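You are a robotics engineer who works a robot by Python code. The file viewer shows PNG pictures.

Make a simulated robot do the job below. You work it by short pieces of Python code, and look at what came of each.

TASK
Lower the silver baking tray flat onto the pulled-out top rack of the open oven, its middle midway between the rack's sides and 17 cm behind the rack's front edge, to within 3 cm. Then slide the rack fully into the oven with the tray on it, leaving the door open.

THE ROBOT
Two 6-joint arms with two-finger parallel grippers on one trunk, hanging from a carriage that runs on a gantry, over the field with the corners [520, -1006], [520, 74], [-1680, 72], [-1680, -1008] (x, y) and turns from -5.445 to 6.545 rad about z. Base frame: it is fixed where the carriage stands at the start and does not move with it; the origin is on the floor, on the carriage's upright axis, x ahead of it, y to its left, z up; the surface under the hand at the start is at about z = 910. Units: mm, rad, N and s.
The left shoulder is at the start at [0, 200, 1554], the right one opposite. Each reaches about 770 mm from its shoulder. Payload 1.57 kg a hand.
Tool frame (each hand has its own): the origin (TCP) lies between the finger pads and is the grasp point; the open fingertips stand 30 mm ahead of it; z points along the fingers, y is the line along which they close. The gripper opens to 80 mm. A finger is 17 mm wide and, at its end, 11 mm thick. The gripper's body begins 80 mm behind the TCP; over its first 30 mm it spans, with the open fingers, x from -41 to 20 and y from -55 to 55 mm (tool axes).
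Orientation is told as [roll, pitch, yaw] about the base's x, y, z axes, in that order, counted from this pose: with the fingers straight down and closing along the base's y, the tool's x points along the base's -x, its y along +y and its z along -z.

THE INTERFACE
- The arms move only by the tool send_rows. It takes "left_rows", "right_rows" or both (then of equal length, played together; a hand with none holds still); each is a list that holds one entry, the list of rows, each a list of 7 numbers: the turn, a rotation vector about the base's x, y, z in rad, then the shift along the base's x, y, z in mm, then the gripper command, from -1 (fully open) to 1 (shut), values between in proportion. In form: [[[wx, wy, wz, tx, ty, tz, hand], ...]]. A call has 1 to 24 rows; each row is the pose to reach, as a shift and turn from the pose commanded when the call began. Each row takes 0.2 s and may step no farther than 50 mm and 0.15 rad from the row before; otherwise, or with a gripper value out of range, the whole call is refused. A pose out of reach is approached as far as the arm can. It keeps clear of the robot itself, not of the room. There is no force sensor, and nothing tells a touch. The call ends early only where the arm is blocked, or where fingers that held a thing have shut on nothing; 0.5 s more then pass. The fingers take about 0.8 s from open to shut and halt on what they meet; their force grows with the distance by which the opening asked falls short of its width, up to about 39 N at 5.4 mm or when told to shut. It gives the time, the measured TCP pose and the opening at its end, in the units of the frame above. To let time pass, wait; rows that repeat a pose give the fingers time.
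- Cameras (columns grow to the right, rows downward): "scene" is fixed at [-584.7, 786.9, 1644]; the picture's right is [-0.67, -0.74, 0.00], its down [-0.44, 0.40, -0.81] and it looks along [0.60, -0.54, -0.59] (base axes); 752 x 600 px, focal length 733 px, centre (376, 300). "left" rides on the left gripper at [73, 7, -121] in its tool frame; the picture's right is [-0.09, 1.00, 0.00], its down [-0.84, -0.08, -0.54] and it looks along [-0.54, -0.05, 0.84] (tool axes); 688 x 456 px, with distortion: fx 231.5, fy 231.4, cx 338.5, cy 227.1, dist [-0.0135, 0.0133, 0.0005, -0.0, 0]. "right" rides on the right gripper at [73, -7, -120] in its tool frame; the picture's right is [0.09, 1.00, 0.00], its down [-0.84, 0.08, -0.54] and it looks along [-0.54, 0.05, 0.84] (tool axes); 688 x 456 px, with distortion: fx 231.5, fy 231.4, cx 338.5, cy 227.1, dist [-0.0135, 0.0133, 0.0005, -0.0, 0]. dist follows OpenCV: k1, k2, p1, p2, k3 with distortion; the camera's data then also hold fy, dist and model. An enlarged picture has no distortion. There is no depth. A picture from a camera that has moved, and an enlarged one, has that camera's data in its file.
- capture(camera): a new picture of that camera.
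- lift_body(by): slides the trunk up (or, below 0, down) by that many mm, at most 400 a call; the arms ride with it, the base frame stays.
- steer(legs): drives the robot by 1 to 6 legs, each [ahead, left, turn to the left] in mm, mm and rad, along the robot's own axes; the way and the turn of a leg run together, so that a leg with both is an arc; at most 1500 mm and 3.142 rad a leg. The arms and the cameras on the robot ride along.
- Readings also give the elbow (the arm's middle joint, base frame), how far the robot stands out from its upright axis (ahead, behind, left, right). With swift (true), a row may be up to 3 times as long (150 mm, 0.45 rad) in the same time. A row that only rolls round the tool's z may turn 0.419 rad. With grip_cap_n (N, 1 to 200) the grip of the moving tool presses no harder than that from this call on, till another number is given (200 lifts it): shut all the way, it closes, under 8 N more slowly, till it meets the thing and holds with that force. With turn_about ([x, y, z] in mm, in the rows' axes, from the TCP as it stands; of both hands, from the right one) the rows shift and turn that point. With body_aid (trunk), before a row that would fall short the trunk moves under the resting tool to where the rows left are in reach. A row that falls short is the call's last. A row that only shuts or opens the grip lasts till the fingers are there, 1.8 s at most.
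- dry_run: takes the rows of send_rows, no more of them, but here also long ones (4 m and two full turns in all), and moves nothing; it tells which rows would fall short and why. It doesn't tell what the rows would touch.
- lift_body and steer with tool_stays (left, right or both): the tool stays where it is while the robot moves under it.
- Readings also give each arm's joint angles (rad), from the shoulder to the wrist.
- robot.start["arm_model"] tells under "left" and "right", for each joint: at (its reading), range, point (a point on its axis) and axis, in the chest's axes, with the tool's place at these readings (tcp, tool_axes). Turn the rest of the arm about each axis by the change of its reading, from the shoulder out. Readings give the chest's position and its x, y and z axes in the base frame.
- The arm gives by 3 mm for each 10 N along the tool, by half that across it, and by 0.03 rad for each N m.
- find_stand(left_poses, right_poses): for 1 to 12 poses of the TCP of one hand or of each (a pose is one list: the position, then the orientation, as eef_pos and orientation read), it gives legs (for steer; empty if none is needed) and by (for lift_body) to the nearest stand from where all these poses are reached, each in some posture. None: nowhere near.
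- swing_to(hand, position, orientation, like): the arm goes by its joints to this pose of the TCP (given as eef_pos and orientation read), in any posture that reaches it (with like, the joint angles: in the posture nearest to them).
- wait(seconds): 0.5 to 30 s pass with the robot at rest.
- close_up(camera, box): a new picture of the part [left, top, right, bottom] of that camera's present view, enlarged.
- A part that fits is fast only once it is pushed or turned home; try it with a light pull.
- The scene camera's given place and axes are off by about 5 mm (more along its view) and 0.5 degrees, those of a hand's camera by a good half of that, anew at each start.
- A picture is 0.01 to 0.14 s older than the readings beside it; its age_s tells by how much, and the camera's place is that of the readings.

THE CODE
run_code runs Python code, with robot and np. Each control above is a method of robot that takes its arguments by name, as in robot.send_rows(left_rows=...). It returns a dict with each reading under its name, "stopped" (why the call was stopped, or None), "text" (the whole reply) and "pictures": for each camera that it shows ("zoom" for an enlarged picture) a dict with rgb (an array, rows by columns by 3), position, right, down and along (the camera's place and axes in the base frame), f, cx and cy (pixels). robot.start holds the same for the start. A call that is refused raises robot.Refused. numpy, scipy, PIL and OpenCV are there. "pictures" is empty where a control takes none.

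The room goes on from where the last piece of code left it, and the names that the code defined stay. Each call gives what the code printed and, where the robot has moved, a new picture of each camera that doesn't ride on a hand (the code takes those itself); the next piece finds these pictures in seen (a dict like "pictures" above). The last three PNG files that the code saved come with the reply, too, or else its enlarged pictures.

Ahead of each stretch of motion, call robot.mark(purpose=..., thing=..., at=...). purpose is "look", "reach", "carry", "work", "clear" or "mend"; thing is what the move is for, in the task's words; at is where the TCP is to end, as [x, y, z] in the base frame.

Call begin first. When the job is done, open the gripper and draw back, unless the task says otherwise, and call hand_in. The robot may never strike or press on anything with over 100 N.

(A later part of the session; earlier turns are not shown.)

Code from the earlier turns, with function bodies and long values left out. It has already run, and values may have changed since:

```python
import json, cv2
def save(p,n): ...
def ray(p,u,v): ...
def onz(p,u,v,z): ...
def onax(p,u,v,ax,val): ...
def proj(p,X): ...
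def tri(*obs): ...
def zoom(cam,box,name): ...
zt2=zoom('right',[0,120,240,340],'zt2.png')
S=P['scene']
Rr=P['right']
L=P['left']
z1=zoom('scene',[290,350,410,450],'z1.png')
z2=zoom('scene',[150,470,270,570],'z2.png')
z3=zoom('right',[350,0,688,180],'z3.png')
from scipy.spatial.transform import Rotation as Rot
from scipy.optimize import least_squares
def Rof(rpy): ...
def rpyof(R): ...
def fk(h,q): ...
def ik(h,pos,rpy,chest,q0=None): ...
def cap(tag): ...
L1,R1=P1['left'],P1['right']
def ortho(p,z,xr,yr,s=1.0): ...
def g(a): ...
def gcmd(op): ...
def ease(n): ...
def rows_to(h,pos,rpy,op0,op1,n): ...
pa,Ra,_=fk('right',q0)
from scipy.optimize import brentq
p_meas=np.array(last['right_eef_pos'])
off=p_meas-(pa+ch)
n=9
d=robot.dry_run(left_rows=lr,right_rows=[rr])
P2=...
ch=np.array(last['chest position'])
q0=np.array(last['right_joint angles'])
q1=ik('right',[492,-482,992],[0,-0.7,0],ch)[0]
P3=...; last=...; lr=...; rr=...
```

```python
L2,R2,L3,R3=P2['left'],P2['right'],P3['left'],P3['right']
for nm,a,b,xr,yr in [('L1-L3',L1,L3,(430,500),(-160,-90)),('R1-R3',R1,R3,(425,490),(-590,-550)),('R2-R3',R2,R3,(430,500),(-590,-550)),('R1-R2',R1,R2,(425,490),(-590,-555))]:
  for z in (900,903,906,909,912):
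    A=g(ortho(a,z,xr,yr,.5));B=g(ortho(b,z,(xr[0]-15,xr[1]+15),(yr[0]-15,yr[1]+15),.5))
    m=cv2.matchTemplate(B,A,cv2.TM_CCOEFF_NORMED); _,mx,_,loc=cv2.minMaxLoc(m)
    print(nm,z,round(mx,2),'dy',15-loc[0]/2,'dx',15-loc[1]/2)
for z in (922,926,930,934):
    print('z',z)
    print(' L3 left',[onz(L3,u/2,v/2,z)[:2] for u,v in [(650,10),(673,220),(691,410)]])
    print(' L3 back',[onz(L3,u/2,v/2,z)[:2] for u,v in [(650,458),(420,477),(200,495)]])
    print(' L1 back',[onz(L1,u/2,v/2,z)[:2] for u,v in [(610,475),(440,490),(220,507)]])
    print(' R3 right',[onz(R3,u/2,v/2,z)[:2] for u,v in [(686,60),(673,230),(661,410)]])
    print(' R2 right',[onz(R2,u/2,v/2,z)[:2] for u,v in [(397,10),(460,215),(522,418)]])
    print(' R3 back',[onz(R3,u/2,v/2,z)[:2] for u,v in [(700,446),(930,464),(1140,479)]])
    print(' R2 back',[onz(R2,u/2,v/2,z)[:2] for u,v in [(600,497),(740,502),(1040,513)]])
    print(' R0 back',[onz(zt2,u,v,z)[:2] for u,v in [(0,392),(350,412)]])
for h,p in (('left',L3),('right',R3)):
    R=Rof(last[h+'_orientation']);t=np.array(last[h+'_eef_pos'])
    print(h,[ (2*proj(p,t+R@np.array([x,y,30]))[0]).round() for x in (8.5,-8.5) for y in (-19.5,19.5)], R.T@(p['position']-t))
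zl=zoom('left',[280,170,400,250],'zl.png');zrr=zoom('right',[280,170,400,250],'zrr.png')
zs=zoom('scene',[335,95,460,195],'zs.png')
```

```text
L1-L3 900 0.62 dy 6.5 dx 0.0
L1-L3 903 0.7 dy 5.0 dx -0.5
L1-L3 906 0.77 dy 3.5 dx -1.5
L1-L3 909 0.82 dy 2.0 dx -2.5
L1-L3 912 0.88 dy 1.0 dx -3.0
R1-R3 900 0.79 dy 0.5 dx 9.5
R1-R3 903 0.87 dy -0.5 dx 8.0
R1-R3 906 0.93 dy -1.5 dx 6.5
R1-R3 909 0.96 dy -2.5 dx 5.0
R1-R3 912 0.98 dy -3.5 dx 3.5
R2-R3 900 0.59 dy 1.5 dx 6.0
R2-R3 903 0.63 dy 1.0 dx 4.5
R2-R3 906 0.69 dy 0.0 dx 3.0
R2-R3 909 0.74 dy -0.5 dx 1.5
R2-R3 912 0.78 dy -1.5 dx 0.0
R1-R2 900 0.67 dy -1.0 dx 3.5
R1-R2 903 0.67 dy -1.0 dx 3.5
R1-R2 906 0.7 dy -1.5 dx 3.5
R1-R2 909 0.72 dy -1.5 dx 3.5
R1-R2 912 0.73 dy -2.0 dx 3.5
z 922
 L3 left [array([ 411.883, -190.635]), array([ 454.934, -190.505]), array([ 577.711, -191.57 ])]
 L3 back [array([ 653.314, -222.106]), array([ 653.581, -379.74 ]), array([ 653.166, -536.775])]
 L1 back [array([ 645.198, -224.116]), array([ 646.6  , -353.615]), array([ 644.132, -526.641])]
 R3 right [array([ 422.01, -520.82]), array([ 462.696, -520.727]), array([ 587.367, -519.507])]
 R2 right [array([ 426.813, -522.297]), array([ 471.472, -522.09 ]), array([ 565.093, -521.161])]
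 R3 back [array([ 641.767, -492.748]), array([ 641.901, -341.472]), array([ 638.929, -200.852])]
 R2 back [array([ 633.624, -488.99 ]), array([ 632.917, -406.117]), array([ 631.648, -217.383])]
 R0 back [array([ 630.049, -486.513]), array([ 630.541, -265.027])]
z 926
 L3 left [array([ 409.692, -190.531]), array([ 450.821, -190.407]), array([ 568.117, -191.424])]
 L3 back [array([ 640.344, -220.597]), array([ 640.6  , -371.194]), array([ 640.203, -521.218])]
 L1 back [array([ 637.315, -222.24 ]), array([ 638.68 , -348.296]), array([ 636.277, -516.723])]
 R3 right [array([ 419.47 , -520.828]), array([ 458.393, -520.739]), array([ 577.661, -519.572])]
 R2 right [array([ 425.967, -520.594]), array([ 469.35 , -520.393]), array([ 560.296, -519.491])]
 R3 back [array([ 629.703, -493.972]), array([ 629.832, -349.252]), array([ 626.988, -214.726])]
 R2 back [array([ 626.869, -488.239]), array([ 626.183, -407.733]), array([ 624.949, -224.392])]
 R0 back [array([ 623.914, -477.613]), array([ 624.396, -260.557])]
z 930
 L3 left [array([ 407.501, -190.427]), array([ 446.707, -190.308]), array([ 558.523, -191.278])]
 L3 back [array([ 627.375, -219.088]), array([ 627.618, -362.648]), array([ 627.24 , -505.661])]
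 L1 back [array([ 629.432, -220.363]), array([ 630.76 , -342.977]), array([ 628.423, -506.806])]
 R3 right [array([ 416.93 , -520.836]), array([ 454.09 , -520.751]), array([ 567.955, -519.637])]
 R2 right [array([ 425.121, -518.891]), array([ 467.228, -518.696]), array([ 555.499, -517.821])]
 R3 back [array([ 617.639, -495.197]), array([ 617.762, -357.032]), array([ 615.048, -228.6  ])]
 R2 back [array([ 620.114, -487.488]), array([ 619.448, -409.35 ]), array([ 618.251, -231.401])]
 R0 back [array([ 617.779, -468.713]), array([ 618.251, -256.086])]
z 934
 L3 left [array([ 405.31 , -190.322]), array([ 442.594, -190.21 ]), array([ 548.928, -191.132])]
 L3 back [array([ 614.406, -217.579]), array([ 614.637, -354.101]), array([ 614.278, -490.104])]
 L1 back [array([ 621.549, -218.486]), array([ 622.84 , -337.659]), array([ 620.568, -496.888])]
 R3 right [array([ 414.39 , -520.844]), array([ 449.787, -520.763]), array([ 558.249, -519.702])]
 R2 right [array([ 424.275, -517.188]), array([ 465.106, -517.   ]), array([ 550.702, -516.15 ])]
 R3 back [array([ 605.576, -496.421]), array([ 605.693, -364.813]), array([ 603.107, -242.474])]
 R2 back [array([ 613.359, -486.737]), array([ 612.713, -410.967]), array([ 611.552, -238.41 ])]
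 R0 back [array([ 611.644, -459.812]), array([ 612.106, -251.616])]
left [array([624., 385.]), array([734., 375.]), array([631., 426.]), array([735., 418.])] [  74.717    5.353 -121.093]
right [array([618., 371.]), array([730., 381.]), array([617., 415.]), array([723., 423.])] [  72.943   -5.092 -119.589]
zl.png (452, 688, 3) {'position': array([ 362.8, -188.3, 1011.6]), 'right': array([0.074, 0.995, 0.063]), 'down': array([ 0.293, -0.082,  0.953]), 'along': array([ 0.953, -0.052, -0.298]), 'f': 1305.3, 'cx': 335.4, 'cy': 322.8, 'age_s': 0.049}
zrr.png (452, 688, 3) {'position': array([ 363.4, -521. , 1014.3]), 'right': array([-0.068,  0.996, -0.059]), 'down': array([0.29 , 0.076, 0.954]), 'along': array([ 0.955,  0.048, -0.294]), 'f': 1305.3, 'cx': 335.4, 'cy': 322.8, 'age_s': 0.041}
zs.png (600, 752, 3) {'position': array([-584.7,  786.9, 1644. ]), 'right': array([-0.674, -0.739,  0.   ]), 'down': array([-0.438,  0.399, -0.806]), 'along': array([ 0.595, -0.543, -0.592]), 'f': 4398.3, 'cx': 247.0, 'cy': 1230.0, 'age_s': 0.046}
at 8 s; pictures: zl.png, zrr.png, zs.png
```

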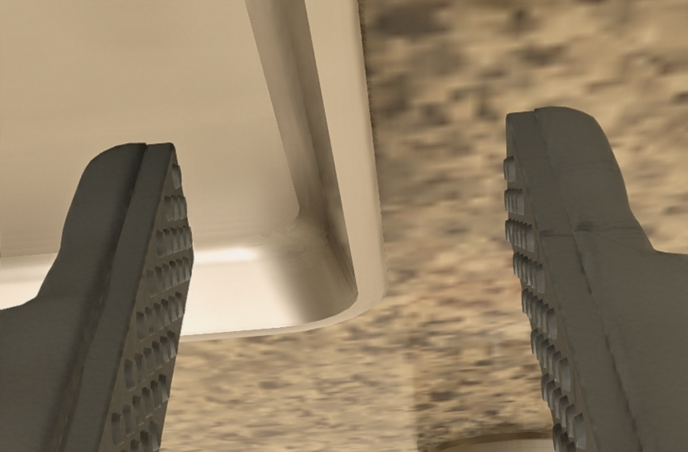

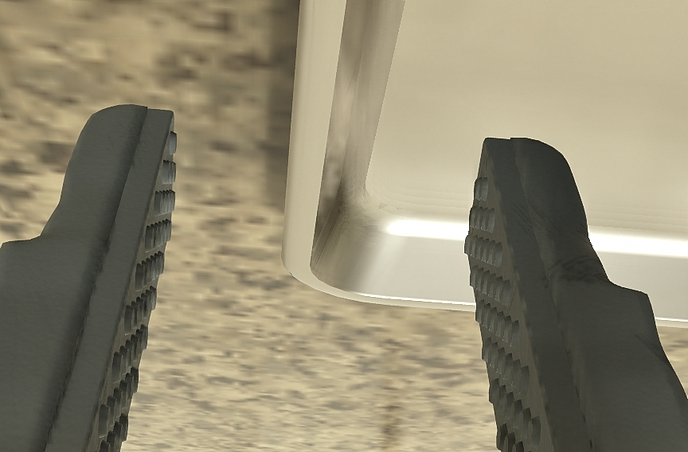

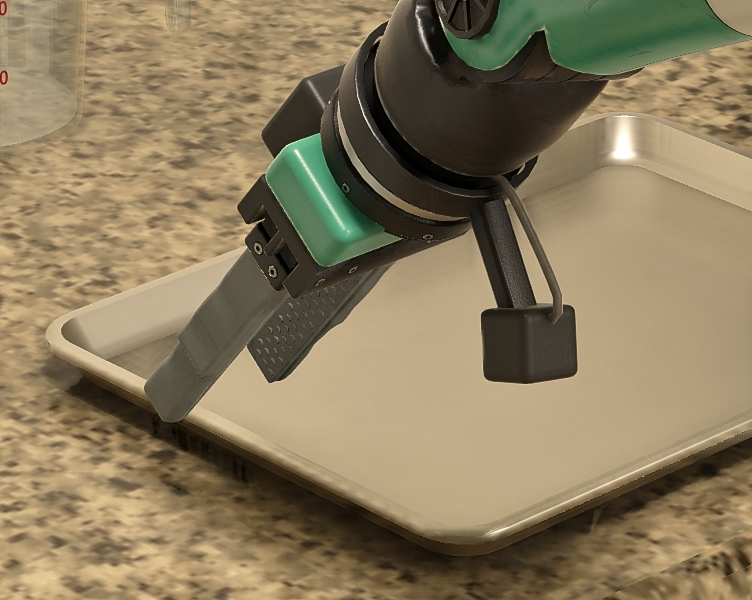

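```python
cams={'L0':L,'L1':L1,'L2':L2,'L3':L3,'R0':Rr,'R1':R1,'R2':R2,'R3':R3}
M=[]
def match(na,nb,pts,z=910,hw=10):
    a,b=cams[na],cams[nb];k=0
    for x,y in pts:
        ok=True
        for p in (a,b):
            c=np.array([[x+i,y+j,z] for i in(-hw,hw) for j in (-hw,hw)])
            if ((c-p['position'])@p['along']).min()<20: ok=False;break
            uv=proj(p,c)
            if uv.min()<2 or uv[:,0].max()>685 or uv[:,1].max()>453: ok=False
        if not ok: continue
        A=g(ortho(a,z,(x-hw,x+hw),(y-hw,y+hw),.5));B=g(ortho(b,z,(x-hw-12,x+hw+12),(y-hw-12,y+hw+12),.5))
        m=cv2.matchTemplate(B,A,cv2.TM_CCOEFF_NORMED); _,mx,_,(i,j)=cv2.minMaxLoc(m)
        if mx>0.8 and 0<i<m.shape[1]-1 and 0<j<m.shape[0]-1 and A.std()>5:
            di=.5*(m[j,i-1]-m[j,i+1])/(m[j,i-1]-2*mx+m[j,i+1]);dj=.5*(m[j-1,i]-m[j+1,i])/(m[j-1,i]-2*mx+m[j+1,i])
            M.append((na,ray(a,*proj(a,[x,y,z])[0])[1],nb,ray(b,*proj(b,[x+12-(j+dj)/2,y+12-(i+di)/2,z])[0])[1]));k+=1
    return k
pts=[(x,y) for x in range(360,560,16) for y in list(range(-170,-25,16))+list(range(-610,-530,12))]+[(365,y) for y in range(-520,-180,16)]
import itertools
for a,b in itertools.combinations(cams,2):
    k=match(a,b,pts)
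    if k: print(a,b,k,end='; ')
E=[] # rim edges: cam, dir, edge id (0 front,1 back,2 left,3 right)
def e(n,uvs,i):
    for u,v in uvs: E.append((n,ray(cams[n],(u-.5)/2,(v-.5)/2)[1],i))
e('R1',[(420,200),(780,230),(1120,260)],0);e('R1',[(1152,310),(1060,457),(968,605)],2);e('R1',[(370,255),(400,370),(430,490)],3)
e('L1',[(540,110),(590,275),(643,450)],2);e('L1',[(0,28),(370,1)],0);e('L1',[(610,475),(440,490),(220,507)],1)
e('L3',[(650,10),(673,220),(691,410)],2);e('L3',[(650,458),(420,477),(200,495)],1)
e('R3',[(686,60),(673,230),(661,410)],3);e('R3',[(700,446),(930,464),(1140,479)],1)
e('R2',[(397,10),(460,215),(522,418)],3);e('R2',[(600,497),(740,502),(1040,513)],1)
for uvs,i in (([(0,35),(290,61)],0),([(362,115),(430,315)],2),([(0,392),(350,412)],1)):
    for uv in uvs: E.append(('R0',ray(zt2,*uv)[1],i))
names=list(cams)
def unpack(x):
    C={}
    for k,n in enumerate(names):
        p=cams[n];B=np.stack([p['right'],p['down'],p['along']],1)
        m=x[6:12] if n[0]=='L' else x[12:18]; nz=x[18+6*k:24+6*k]
        C[n]=(p['position']+B@m[:3]*2.5+nz[:3]*1.5, Rot.from_rotvec(B@m[3:]*0.005+nz[3:]*0.003).as_matrix())
    return C
def res(x):
    C=unpack(x);out=[]
    def hit(ns,ds,z):
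        o=np.array([C[n][0] for n in ns]);d=np.einsum('nij,nj->ni',np.array([C[n][1] for n in ns]),np.array(ds))
        return o+d*((z-o[:,2])/d[:,2])[:,None]
    a=hit([m[0] for m in M],[m[1] for m in M],x[0]);b=hit([m[2] for m in M],[m[3] for m in M],x[0])
    rr_=((a-b)[:,:2]/0.5).ravel(); rr_=np.sign(rr_)*np.sqrt(np.log1p(rr_**2))
    h=hit([m[0] for m in E],[m[1] for m in E],x[1])
    return np.r_[rr_,[(h[k,m[2]//2]-x[2+m[2]])/1.2 for k,m in enumerate(E)],x[6:]]
x0=np.r_[910,930,388,622,-191,-520,np.zeros(12+48)]
s=least_squares(res,x0);cov=np.linalg.inv(s.jac.T@s.jac)
print('\n',s.x[:6],np.sqrt(np.diag(cov))[:6]);print(s.x[6:18]);print(s.x[18:].reshape(-1,6))
```

```text
L0 L1 38; L0 L2 1; L0 R0 43; L0 R1 23; L0 R2 2; L1 L2 76; L1 L3 69; L1 R0 55; L1 R1 32; L1 R2 1; L2 L3 71; L2 R0 45; L2 R1 19; L3 R0 40; L3 R1 20; R0 R1 39; R1 R2 43; R1 R3 47; R2 R3 48; 
 [ 910.188  926.993  387.415  626.502 -190.515 -520.112] [1.621 1.651 1.603 1.977 1.899 2.131]
[-0.437 -0.628  2.236  0.632  0.375  0.264  0.616  0.095 -2.432 -0.172
 -0.134  0.099]
[[ 0.125 -0.668 -0.148 -0.038 -0.011  0.095]
 [-0.48   0.356 -0.548  0.023 -0.255  0.189]
 [ 0.34  -0.39   0.115  0.519  0.356 -0.28 ]
 [ 1.034  0.406 -0.161 -0.226  0.26   0.152]
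 [-0.144  0.324  0.183 -0.18   0.689 -0.099]
 [ 0.246  0.288  0.342 -0.167 -0.226  0.099]
 [-0.64   0.123  0.168  0.235 -0.489  0.328]
 [-0.482 -0.44   0.053  0.191 -0.091 -0.27 ]]
at 8 s; pictures: none, as the robot has not moved
```

```python
MOUNT={'left':s.x[6:12].copy(),'right':s.x[12:18].copy()}
def fix(p,h):
    m=MOUNT[h];B=np.stack([p['right'],p['down'],p['along']],1);R=Rot.from_rotvec(B@m[3:]*0.005).as_matrix()
    q=dict(p);q['position']=p['position']+B@m[:3]*2.5
    for k in ('right','down','along'): q[k]=R@p[k]
    return q
def shift_rows(d,n,g0,g1=None):
    g1=g0 if g1 is None else g1
    return [[0,0,0,*(np.array(d,float)*s_).tolist(),float(g0+(g1-g0)*s_)] for s_ in ease(n)]
dl=[-3.5,-2,-26];dr=[-0.5,1.8,-28]
lr=shift_rows(dl,3,0)+[[0,0,0,*dl,1]]
rr=shift_rows(dr,3,0)+[[0,0,0,*dr,1]]
d=robot.dry_run(left_rows=[lr],right_rows=[rr]);print(d['text'])
robot.mark(purpose='reach',thing='silver baking tray',at=[495,-515,941])
last=robot.send_rows(left_rows=[lr],right_rows=[rr]);print(last['text'])
P4=cap('4')
zs=zoom('scene',[335,95,520,215],'zs.png')
```

```text
every row is in reach
clock: 9.6
left_eef_pos: [497.9, -197.7, 941.6]
left_orientation: [-0.013, -0.716, 0.008]
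left_opening: 11.7
left_joint angles: [-0.119, 0.344, 0.0, 0.585, -0.354, -0.232, 0.454]
left_elbow: [182.8, -173.4, 1279.4]
right_eef_pos: [501.0, -515.3, 942.1]
right_orientation: [0.011, -0.712, -0.015]
right_opening: 12.0
right_joint angles: [-0.14, 0.412, 0.0, 0.459, -0.449, -0.18, 0.548]
right_elbow: [196.7, -534.8, 1286.2]
left joints allow a turn about the tool's z of: [3.491, -2.443]
right joints allow a turn about the tool's z of: [2.443, -3.665]
trunk travel left (down, up): [-633.0, 3.0]
robot x, y, heading: [50.0, -351.5, -0.013]
stands out: [481.0, 94.0, 270.0, 271.0]
chest position: [47.7, -355.5, 1552.6]
chest axes: [[0.9999, -0.0141, 0.0007], [0.0141, 0.9999, -0.0002], [-0.0007, 0.0002, 1.0]]
zs.png (600, 752, 3) {'position': array([-584.7,  786.9, 1644. ]), 'right': array([-0.674, -0.739,  0.   ]), 'down': array([-0.438,  0.399, -0.806]), 'along': array([ 0.595, -0.543, -0.592]), 'f': 2979.7, 'cx': 166.7, 'cy': 889.4, 'age_s': 0.047}
at 10 s; pictures: scene, left_4.png, right_4.png, zs.png
```

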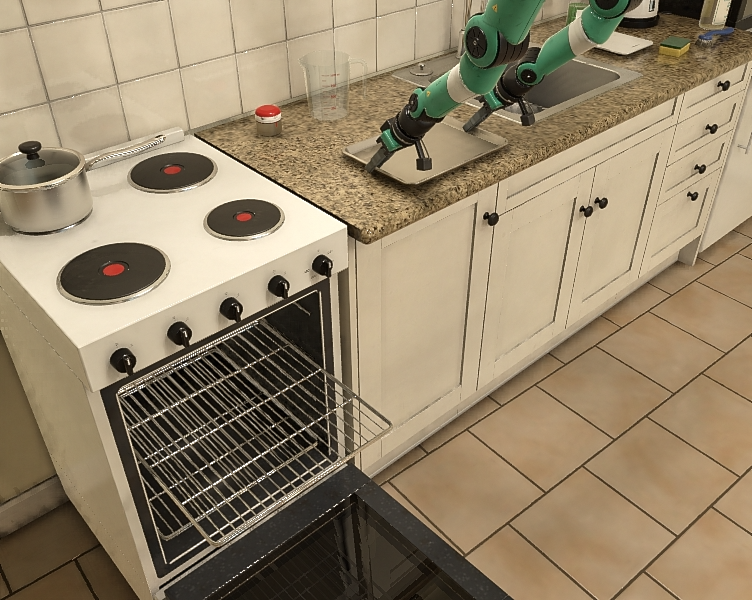

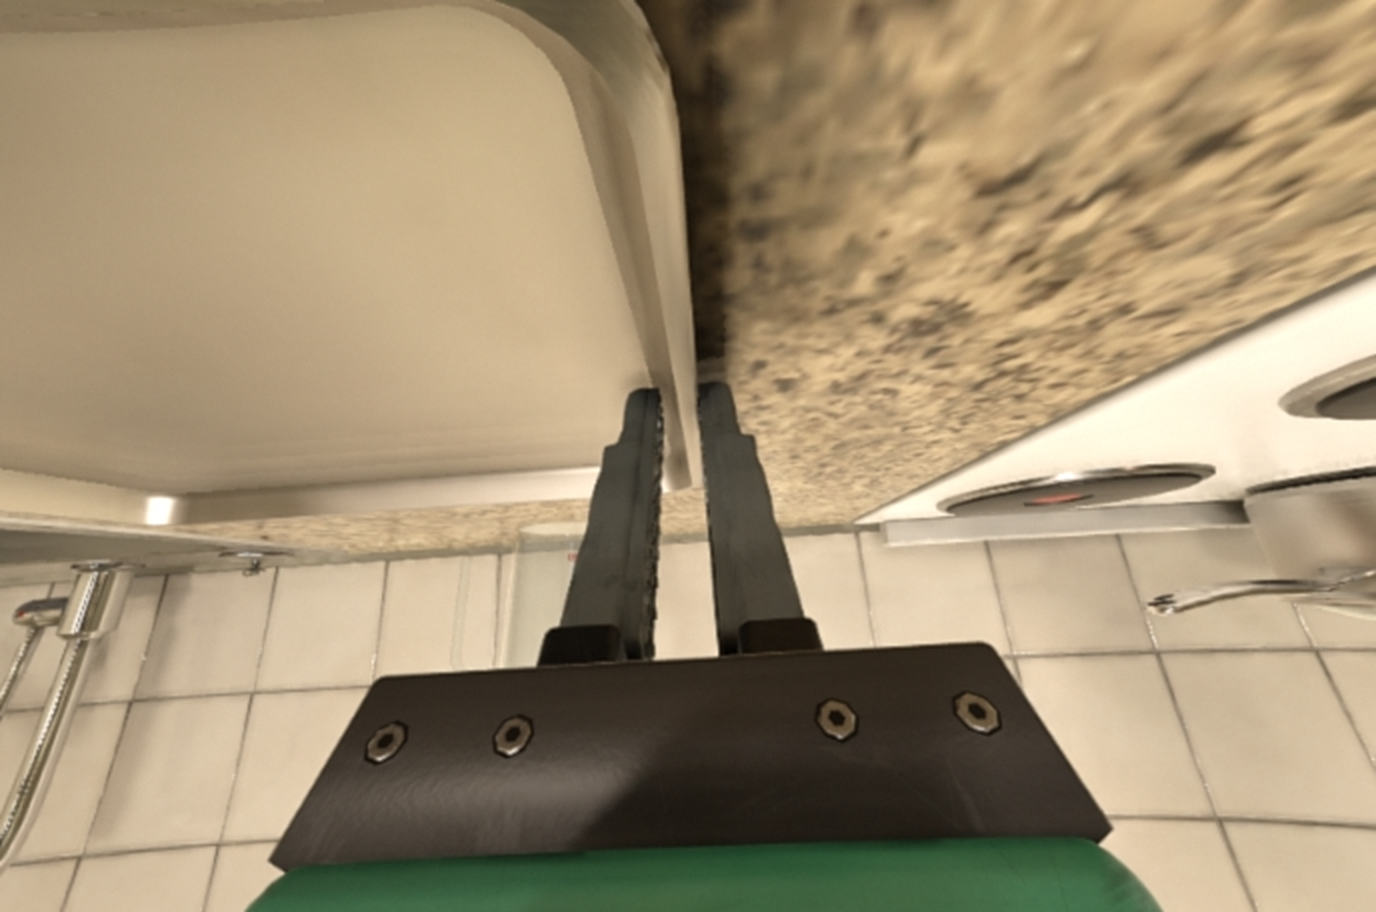

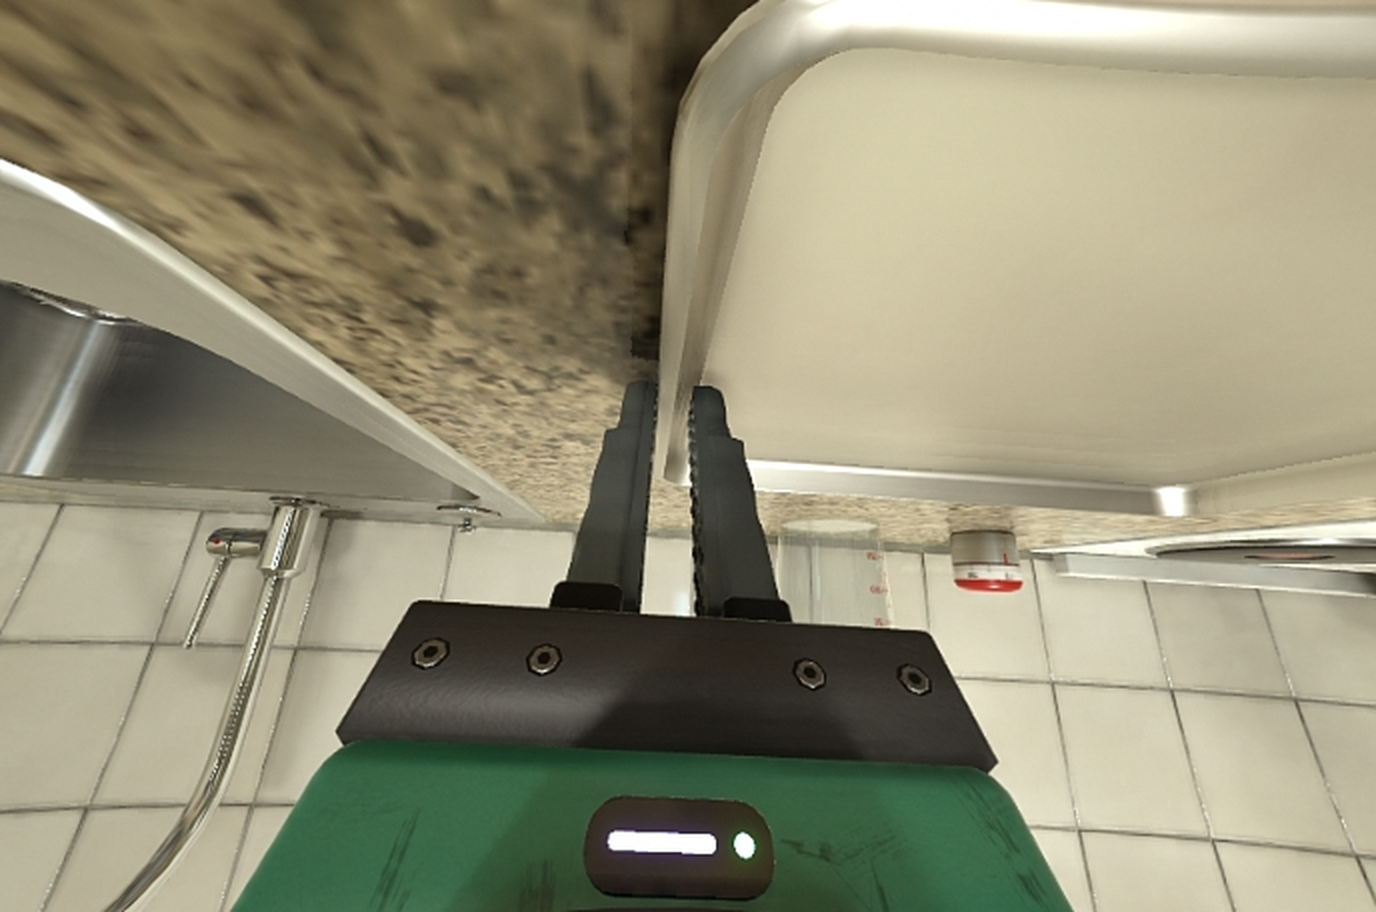

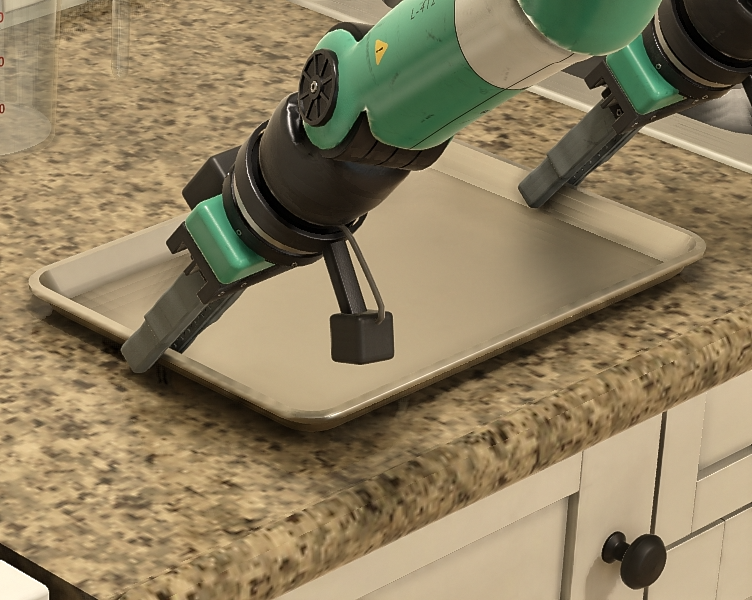

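```python
z3f=fix(z3,'right')
print('cw1 L',tri((z2,210,205),(z3f,497,189)))
print('cw1 R',tri((z1,410,282),(z3f,83,144)))
print('FL',tri((z2,408,447),(z3f,579,33)))
print('knob',tri((S,659/2,538/2),(fix(Rr,'right'),874/2,238/2)))
for xr in (400,420,440):
  for zr_ in (-540,-580):
    for h,sg in (('left',1),('right',-1)):
        print(xr,zr_,h,*ik(h,[xr,195+sg*159,zr_],[0,-0.7,0],np.zeros(3))[:2])
n=10
tt=np.arange(1,n+1)/n
def sm(t): t=np.clip(t,0,1); return t*t*(3-2*t)
rows=[[0,0,0,float(-40*sm((t-.15)/.85)),float(195*sm((t-.2)/.8)),float(66*sm(t/.55)),1] for t in tt]
print(np.array(rows)[:,3:6])
print(robot.dry_run(left_rows=[rows],right_rows=[rows])['text'])
```

```text
cw1 L (array([284.547, 474.329, 559.262]), [3.8166298147693114, 3.816629814769318])
cw1 R (array([286.138,  57.411, 553.72 ]), [4.536737645602518, 4.536737645602482])
FL (array([170.579, 473.902, 555.362]), [0.5556998559147638, 0.5556998559146953])
knob (array([344.383,  65.422, 857.393]), [3.683199702943998, 3.683199702944063])
400 -540 left [ 0.544  0.128  0.     1.277  0.466 -0.837 -0.759] 0.0
400 -540 right [-0.746  0.324  0.     0.993 -0.613 -0.863  1.044] 0.0
400 -580 left [ 0.544  0.196  0.     0.999  0.58  -0.655 -0.913] 0.0
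400 -580 right [-0.746  0.458  0.     0.564 -0.823 -0.639  1.328] 0.0
420 -540 left [ 0.512  0.193  0.     1.189  0.454 -0.801 -0.733] 0.0
420 -540 right [-0.708  0.395  0.     0.877 -0.62  -0.805  1.04 ] 0.0
420 -580 left [ 0.512  0.272  0.     0.884  0.587 -0.606 -0.906] 0.0
420 -580 right [-0.705  0.615  0.     0.251 -1.001 -0.511  1.513] 3.0
440 -540 left [ 0.482  0.263  0.     1.087  0.448 -0.76  -0.716] 0.0
440 -540 right [-0.674  0.481  0.     0.727 -0.644 -0.734  1.057] 0.0
440 -580 left [ 0.482  0.363  0.     0.735  0.616 -0.543 -0.926] 0.0
440 -580 right [-0.661  0.633  0.     0.251 -0.957 -0.475  1.433] 12.4
[[ -0.      0.      5.752]
 [ -0.399   0.     19.835]
 [ -3.297   8.379  37.488]
 [ -8.345  30.469  53.95 ]
 [-14.761  61.699  64.463]
 [-21.763  97.5    66.   ]
 [-28.569 133.301  66.   ]
 [-34.399 164.531  66.   ]
 [-38.469 186.621  66.   ]
 [-40.    195.     66.   ]]
every row is in reach
at 10 s; pictures: scene
```

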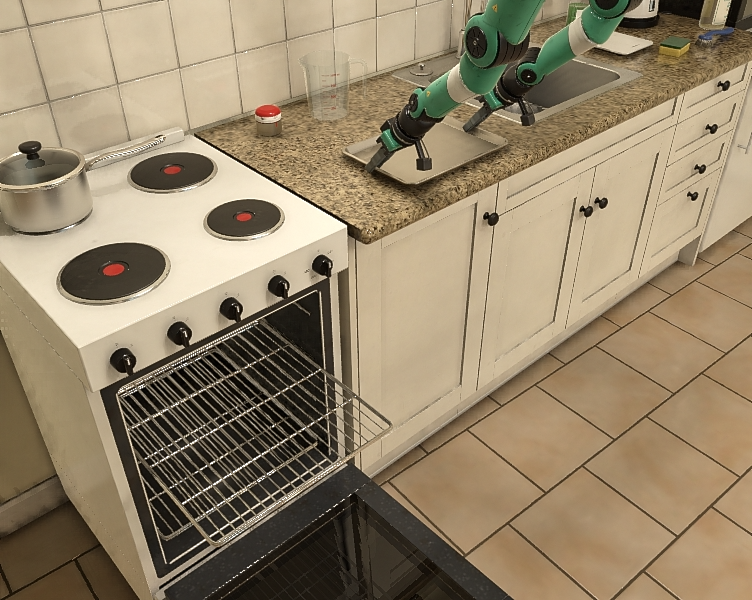

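```python
n=12
tt=np.arange(1,n+1)/n
rows=[[0,0,0,float(-55*sm((t-.15)/.85)),float(195*sm((t-.2)/.8)),float(71*sm(t/.55)),1] for t in tt]
d=robot.dry_run(left_rows=[rows],right_rows=[rows])['text'];print(d)
if 'short' not in d:
    robot.mark(purpose='carry',thing='silver baking tray',at=[443,-320,1012])
    last=robot.send_rows(left_rows=[rows],right_rows=[rows]);print(last['text'])
    P5=cap('5')
```

```text
every row is in reach
clock: 12.4
left_eef_pos: [438.4, -2.5, 1009.7]
left_orientation: [-0.004, -0.698, 0.002]
left_opening: 11.7
left_joint angles: [0.578, 0.098, 0.0, 1.306, 0.478, -0.845, -0.78]
left_elbow: [103.6, -123.1, 1255.7]
right_eef_pos: [442.9, -319.7, 1012.0]
right_orientation: [0.019, -0.706, -0.017]
right_opening: 11.5
right_joint angles: [-0.761, 0.307, 0.0, 1.011, -0.614, -0.853, 1.056]
right_elbow: [136.7, -470.7, 1275.0]
left joints allow a turn about the tool's z of: [2.094, -3.665]
right joints allow a turn about the tool's z of: [1.92, -4.014]
trunk travel left (down, up): [-633.0, 3.0]
robot x, y, heading: [50.0, -351.4, -0.013]
stands out: [420.0, 94.0, 409.0, 289.0]
chest position: [47.2, -355.4, 1552.4]
chest axes: [[0.9999, -0.014, -0.0002], [0.014, 0.9999, -0.0001], [0.0002, 0.0001, 1.0]]
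at 12 s; pictures: scene, left_5.png, right_5.png
```

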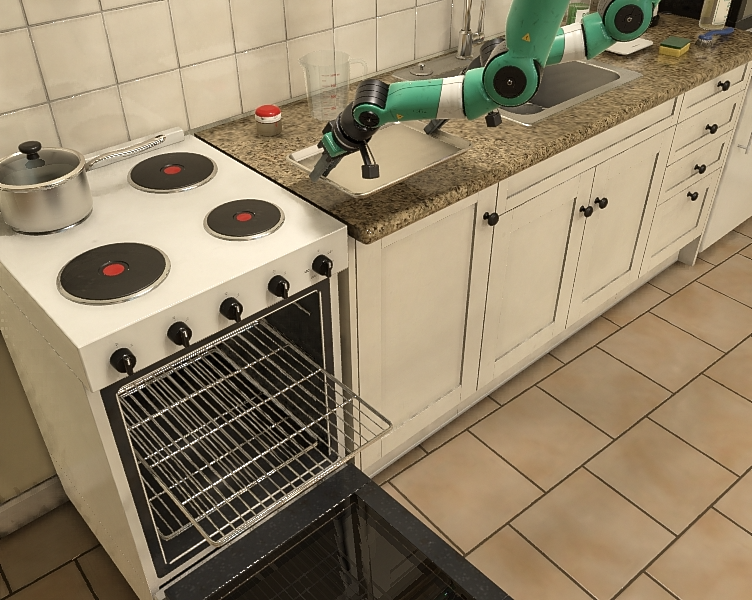

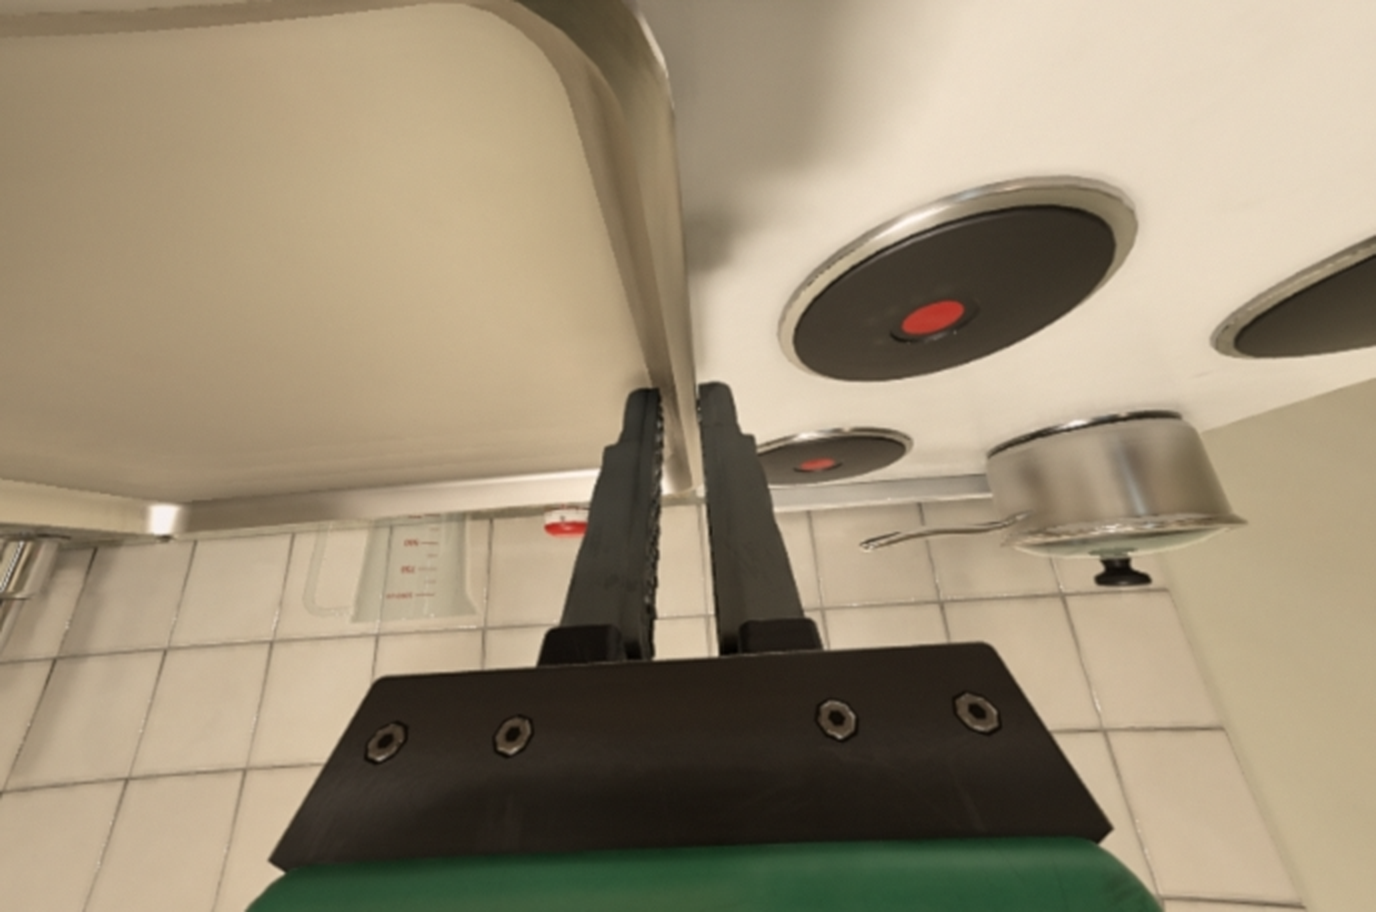

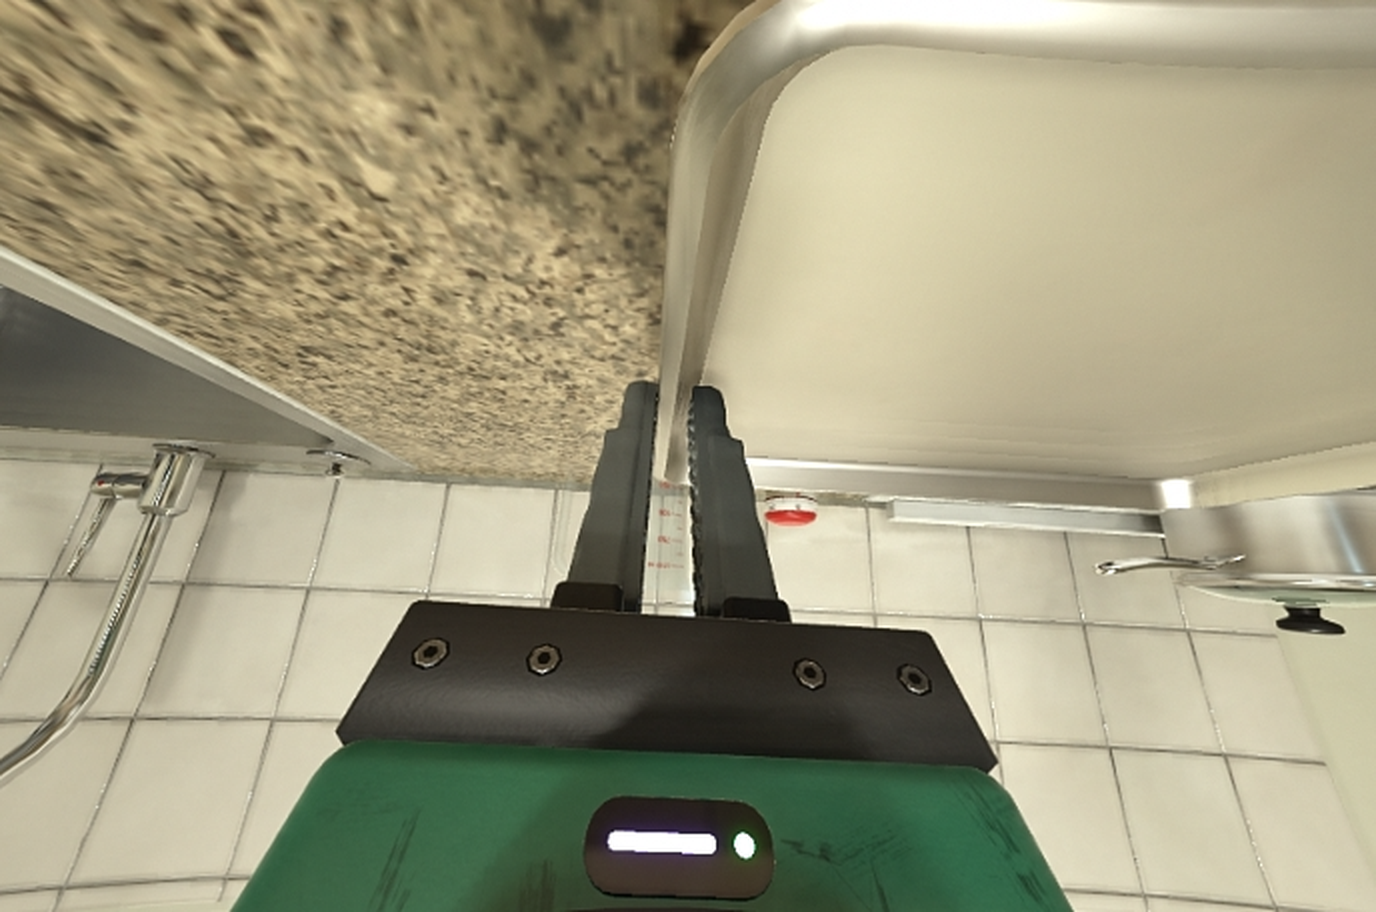

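```python
def steer_world(dx,dy,turn=0):
    th=last['robot x, y, heading'][2]
    return robot.steer(legs=[[float(dx*np.cos(th)+dy*np.sin(th)),float(-dx*np.sin(th)+dy*np.cos(th)),turn]])
robot.mark(purpose='carry',thing='silver baking tray',at=[170,103,1012])
last=steer_world(-272,421);print(last['text'])
P6=cap('6')
```

```text
clock: 15.4
left_eef_pos: [158.3, 421.1, 1010.5]
left_orientation: [0.0, -0.697, 0.004]
left_opening: 11.7
left_joint angles: [0.576, 0.096, 0.0, 1.307, 0.476, -0.843, -0.777]
left_elbow: [-176.4, 301.9, 1253.8]
right_eef_pos: [162.1, 104.8, 1013.2]
right_orientation: [0.021, -0.706, -0.015]
right_opening: 11.5
right_joint angles: [-0.759, 0.307, 0.0, 1.012, -0.613, -0.852, 1.054]
right_elbow: [-142.0, -47.3, 1274.7]
trunk travel left (down, up): [-633.0, 3.0]
robot x, y, heading: [-228.5, 64.9, -0.012]
stands out: [421.0, 94.0, 408.0, 289.0]
chest position: [-234.0, 67.6, 1552.8]
chest axes: [[0.9999, -0.0125, -0.0001], [0.0125, 0.9999, -0.0002], [0.0001, 0.0002, 1.0]]
at 15 s; pictures: scene, left_6.png, right_6.png
```

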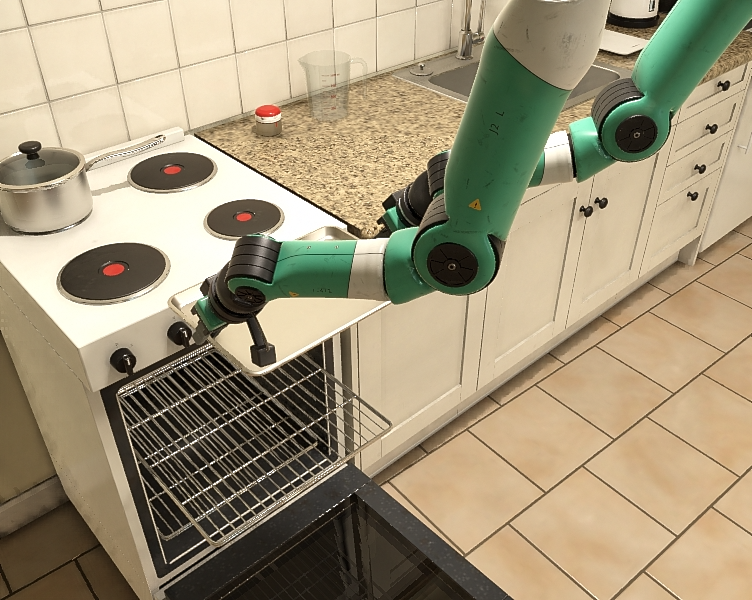

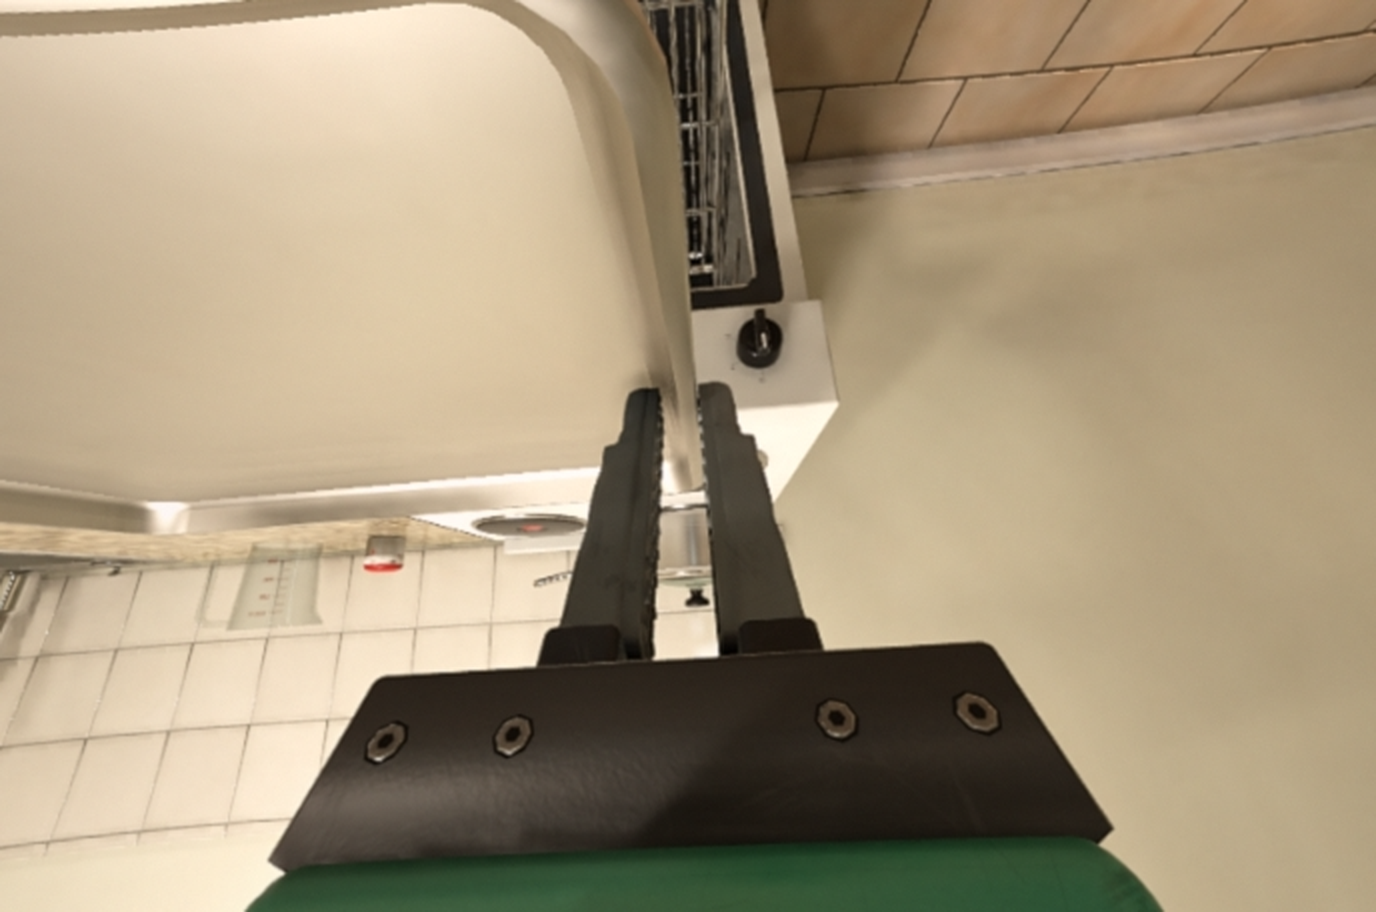

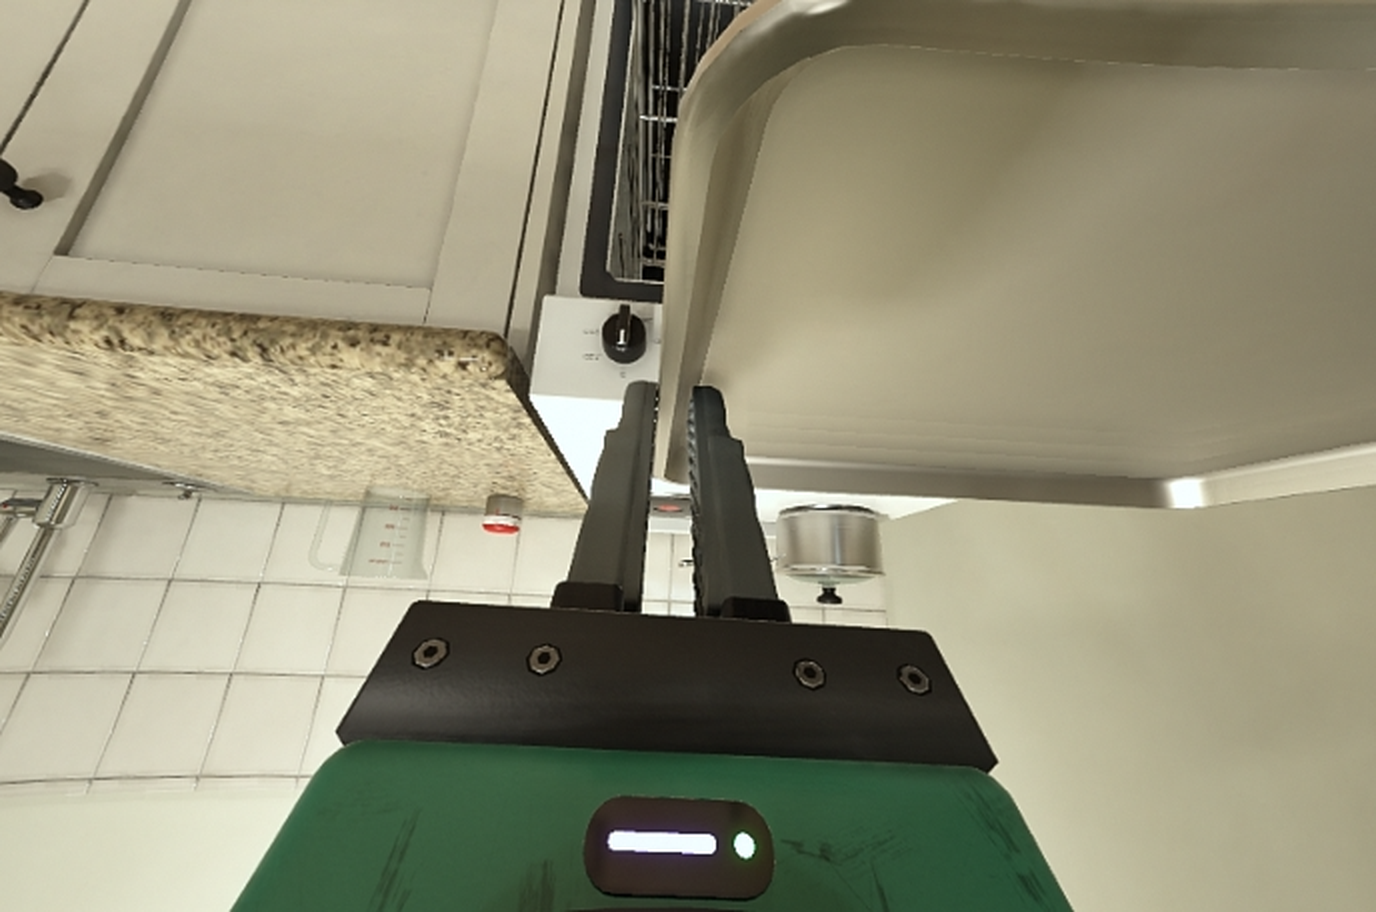

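```python
robot.mark(purpose='carry',thing='silver baking tray',at=[162,105,625])
last=robot.lift_body(by=-387);print(last['text'])
P7=cap('7')
```

```text
clock: 20.7
left_eef_pos: [158.4, 422.9, 623.0]
left_orientation: [0.002, -0.701, 0.002]
left_opening: 11.8
left_joint angles: [0.576, 0.096, 0.0, 1.309, 0.475, -0.843, -0.777]
left_elbow: [-178.0, 300.0, 866.8]
right_eef_pos: [162.0, 104.3, 626.4]
right_orientation: [0.037, -0.707, -0.024]
right_opening: 11.0
right_joint angles: [-0.754, 0.3, 0.0, 1.023, -0.602, -0.845, 1.051]
right_elbow: [-147.4, -52.0, 890.0]
trunk travel left (down, up): [-246.0, 390.0]
robot x, y, heading: [-228.7, 65.1, -0.012]
stands out: [420.0, 94.0, 408.0, 289.0]
chest position: [-231.8, 68.9, 1166.4]
chest axes: [[0.9999, -0.0125, -0.0002], [0.0125, 0.9999, -0.0001], [0.0002, 0.0001, 1.0]]
at 21 s; pictures: scene, left_7.png, right_7.png
```

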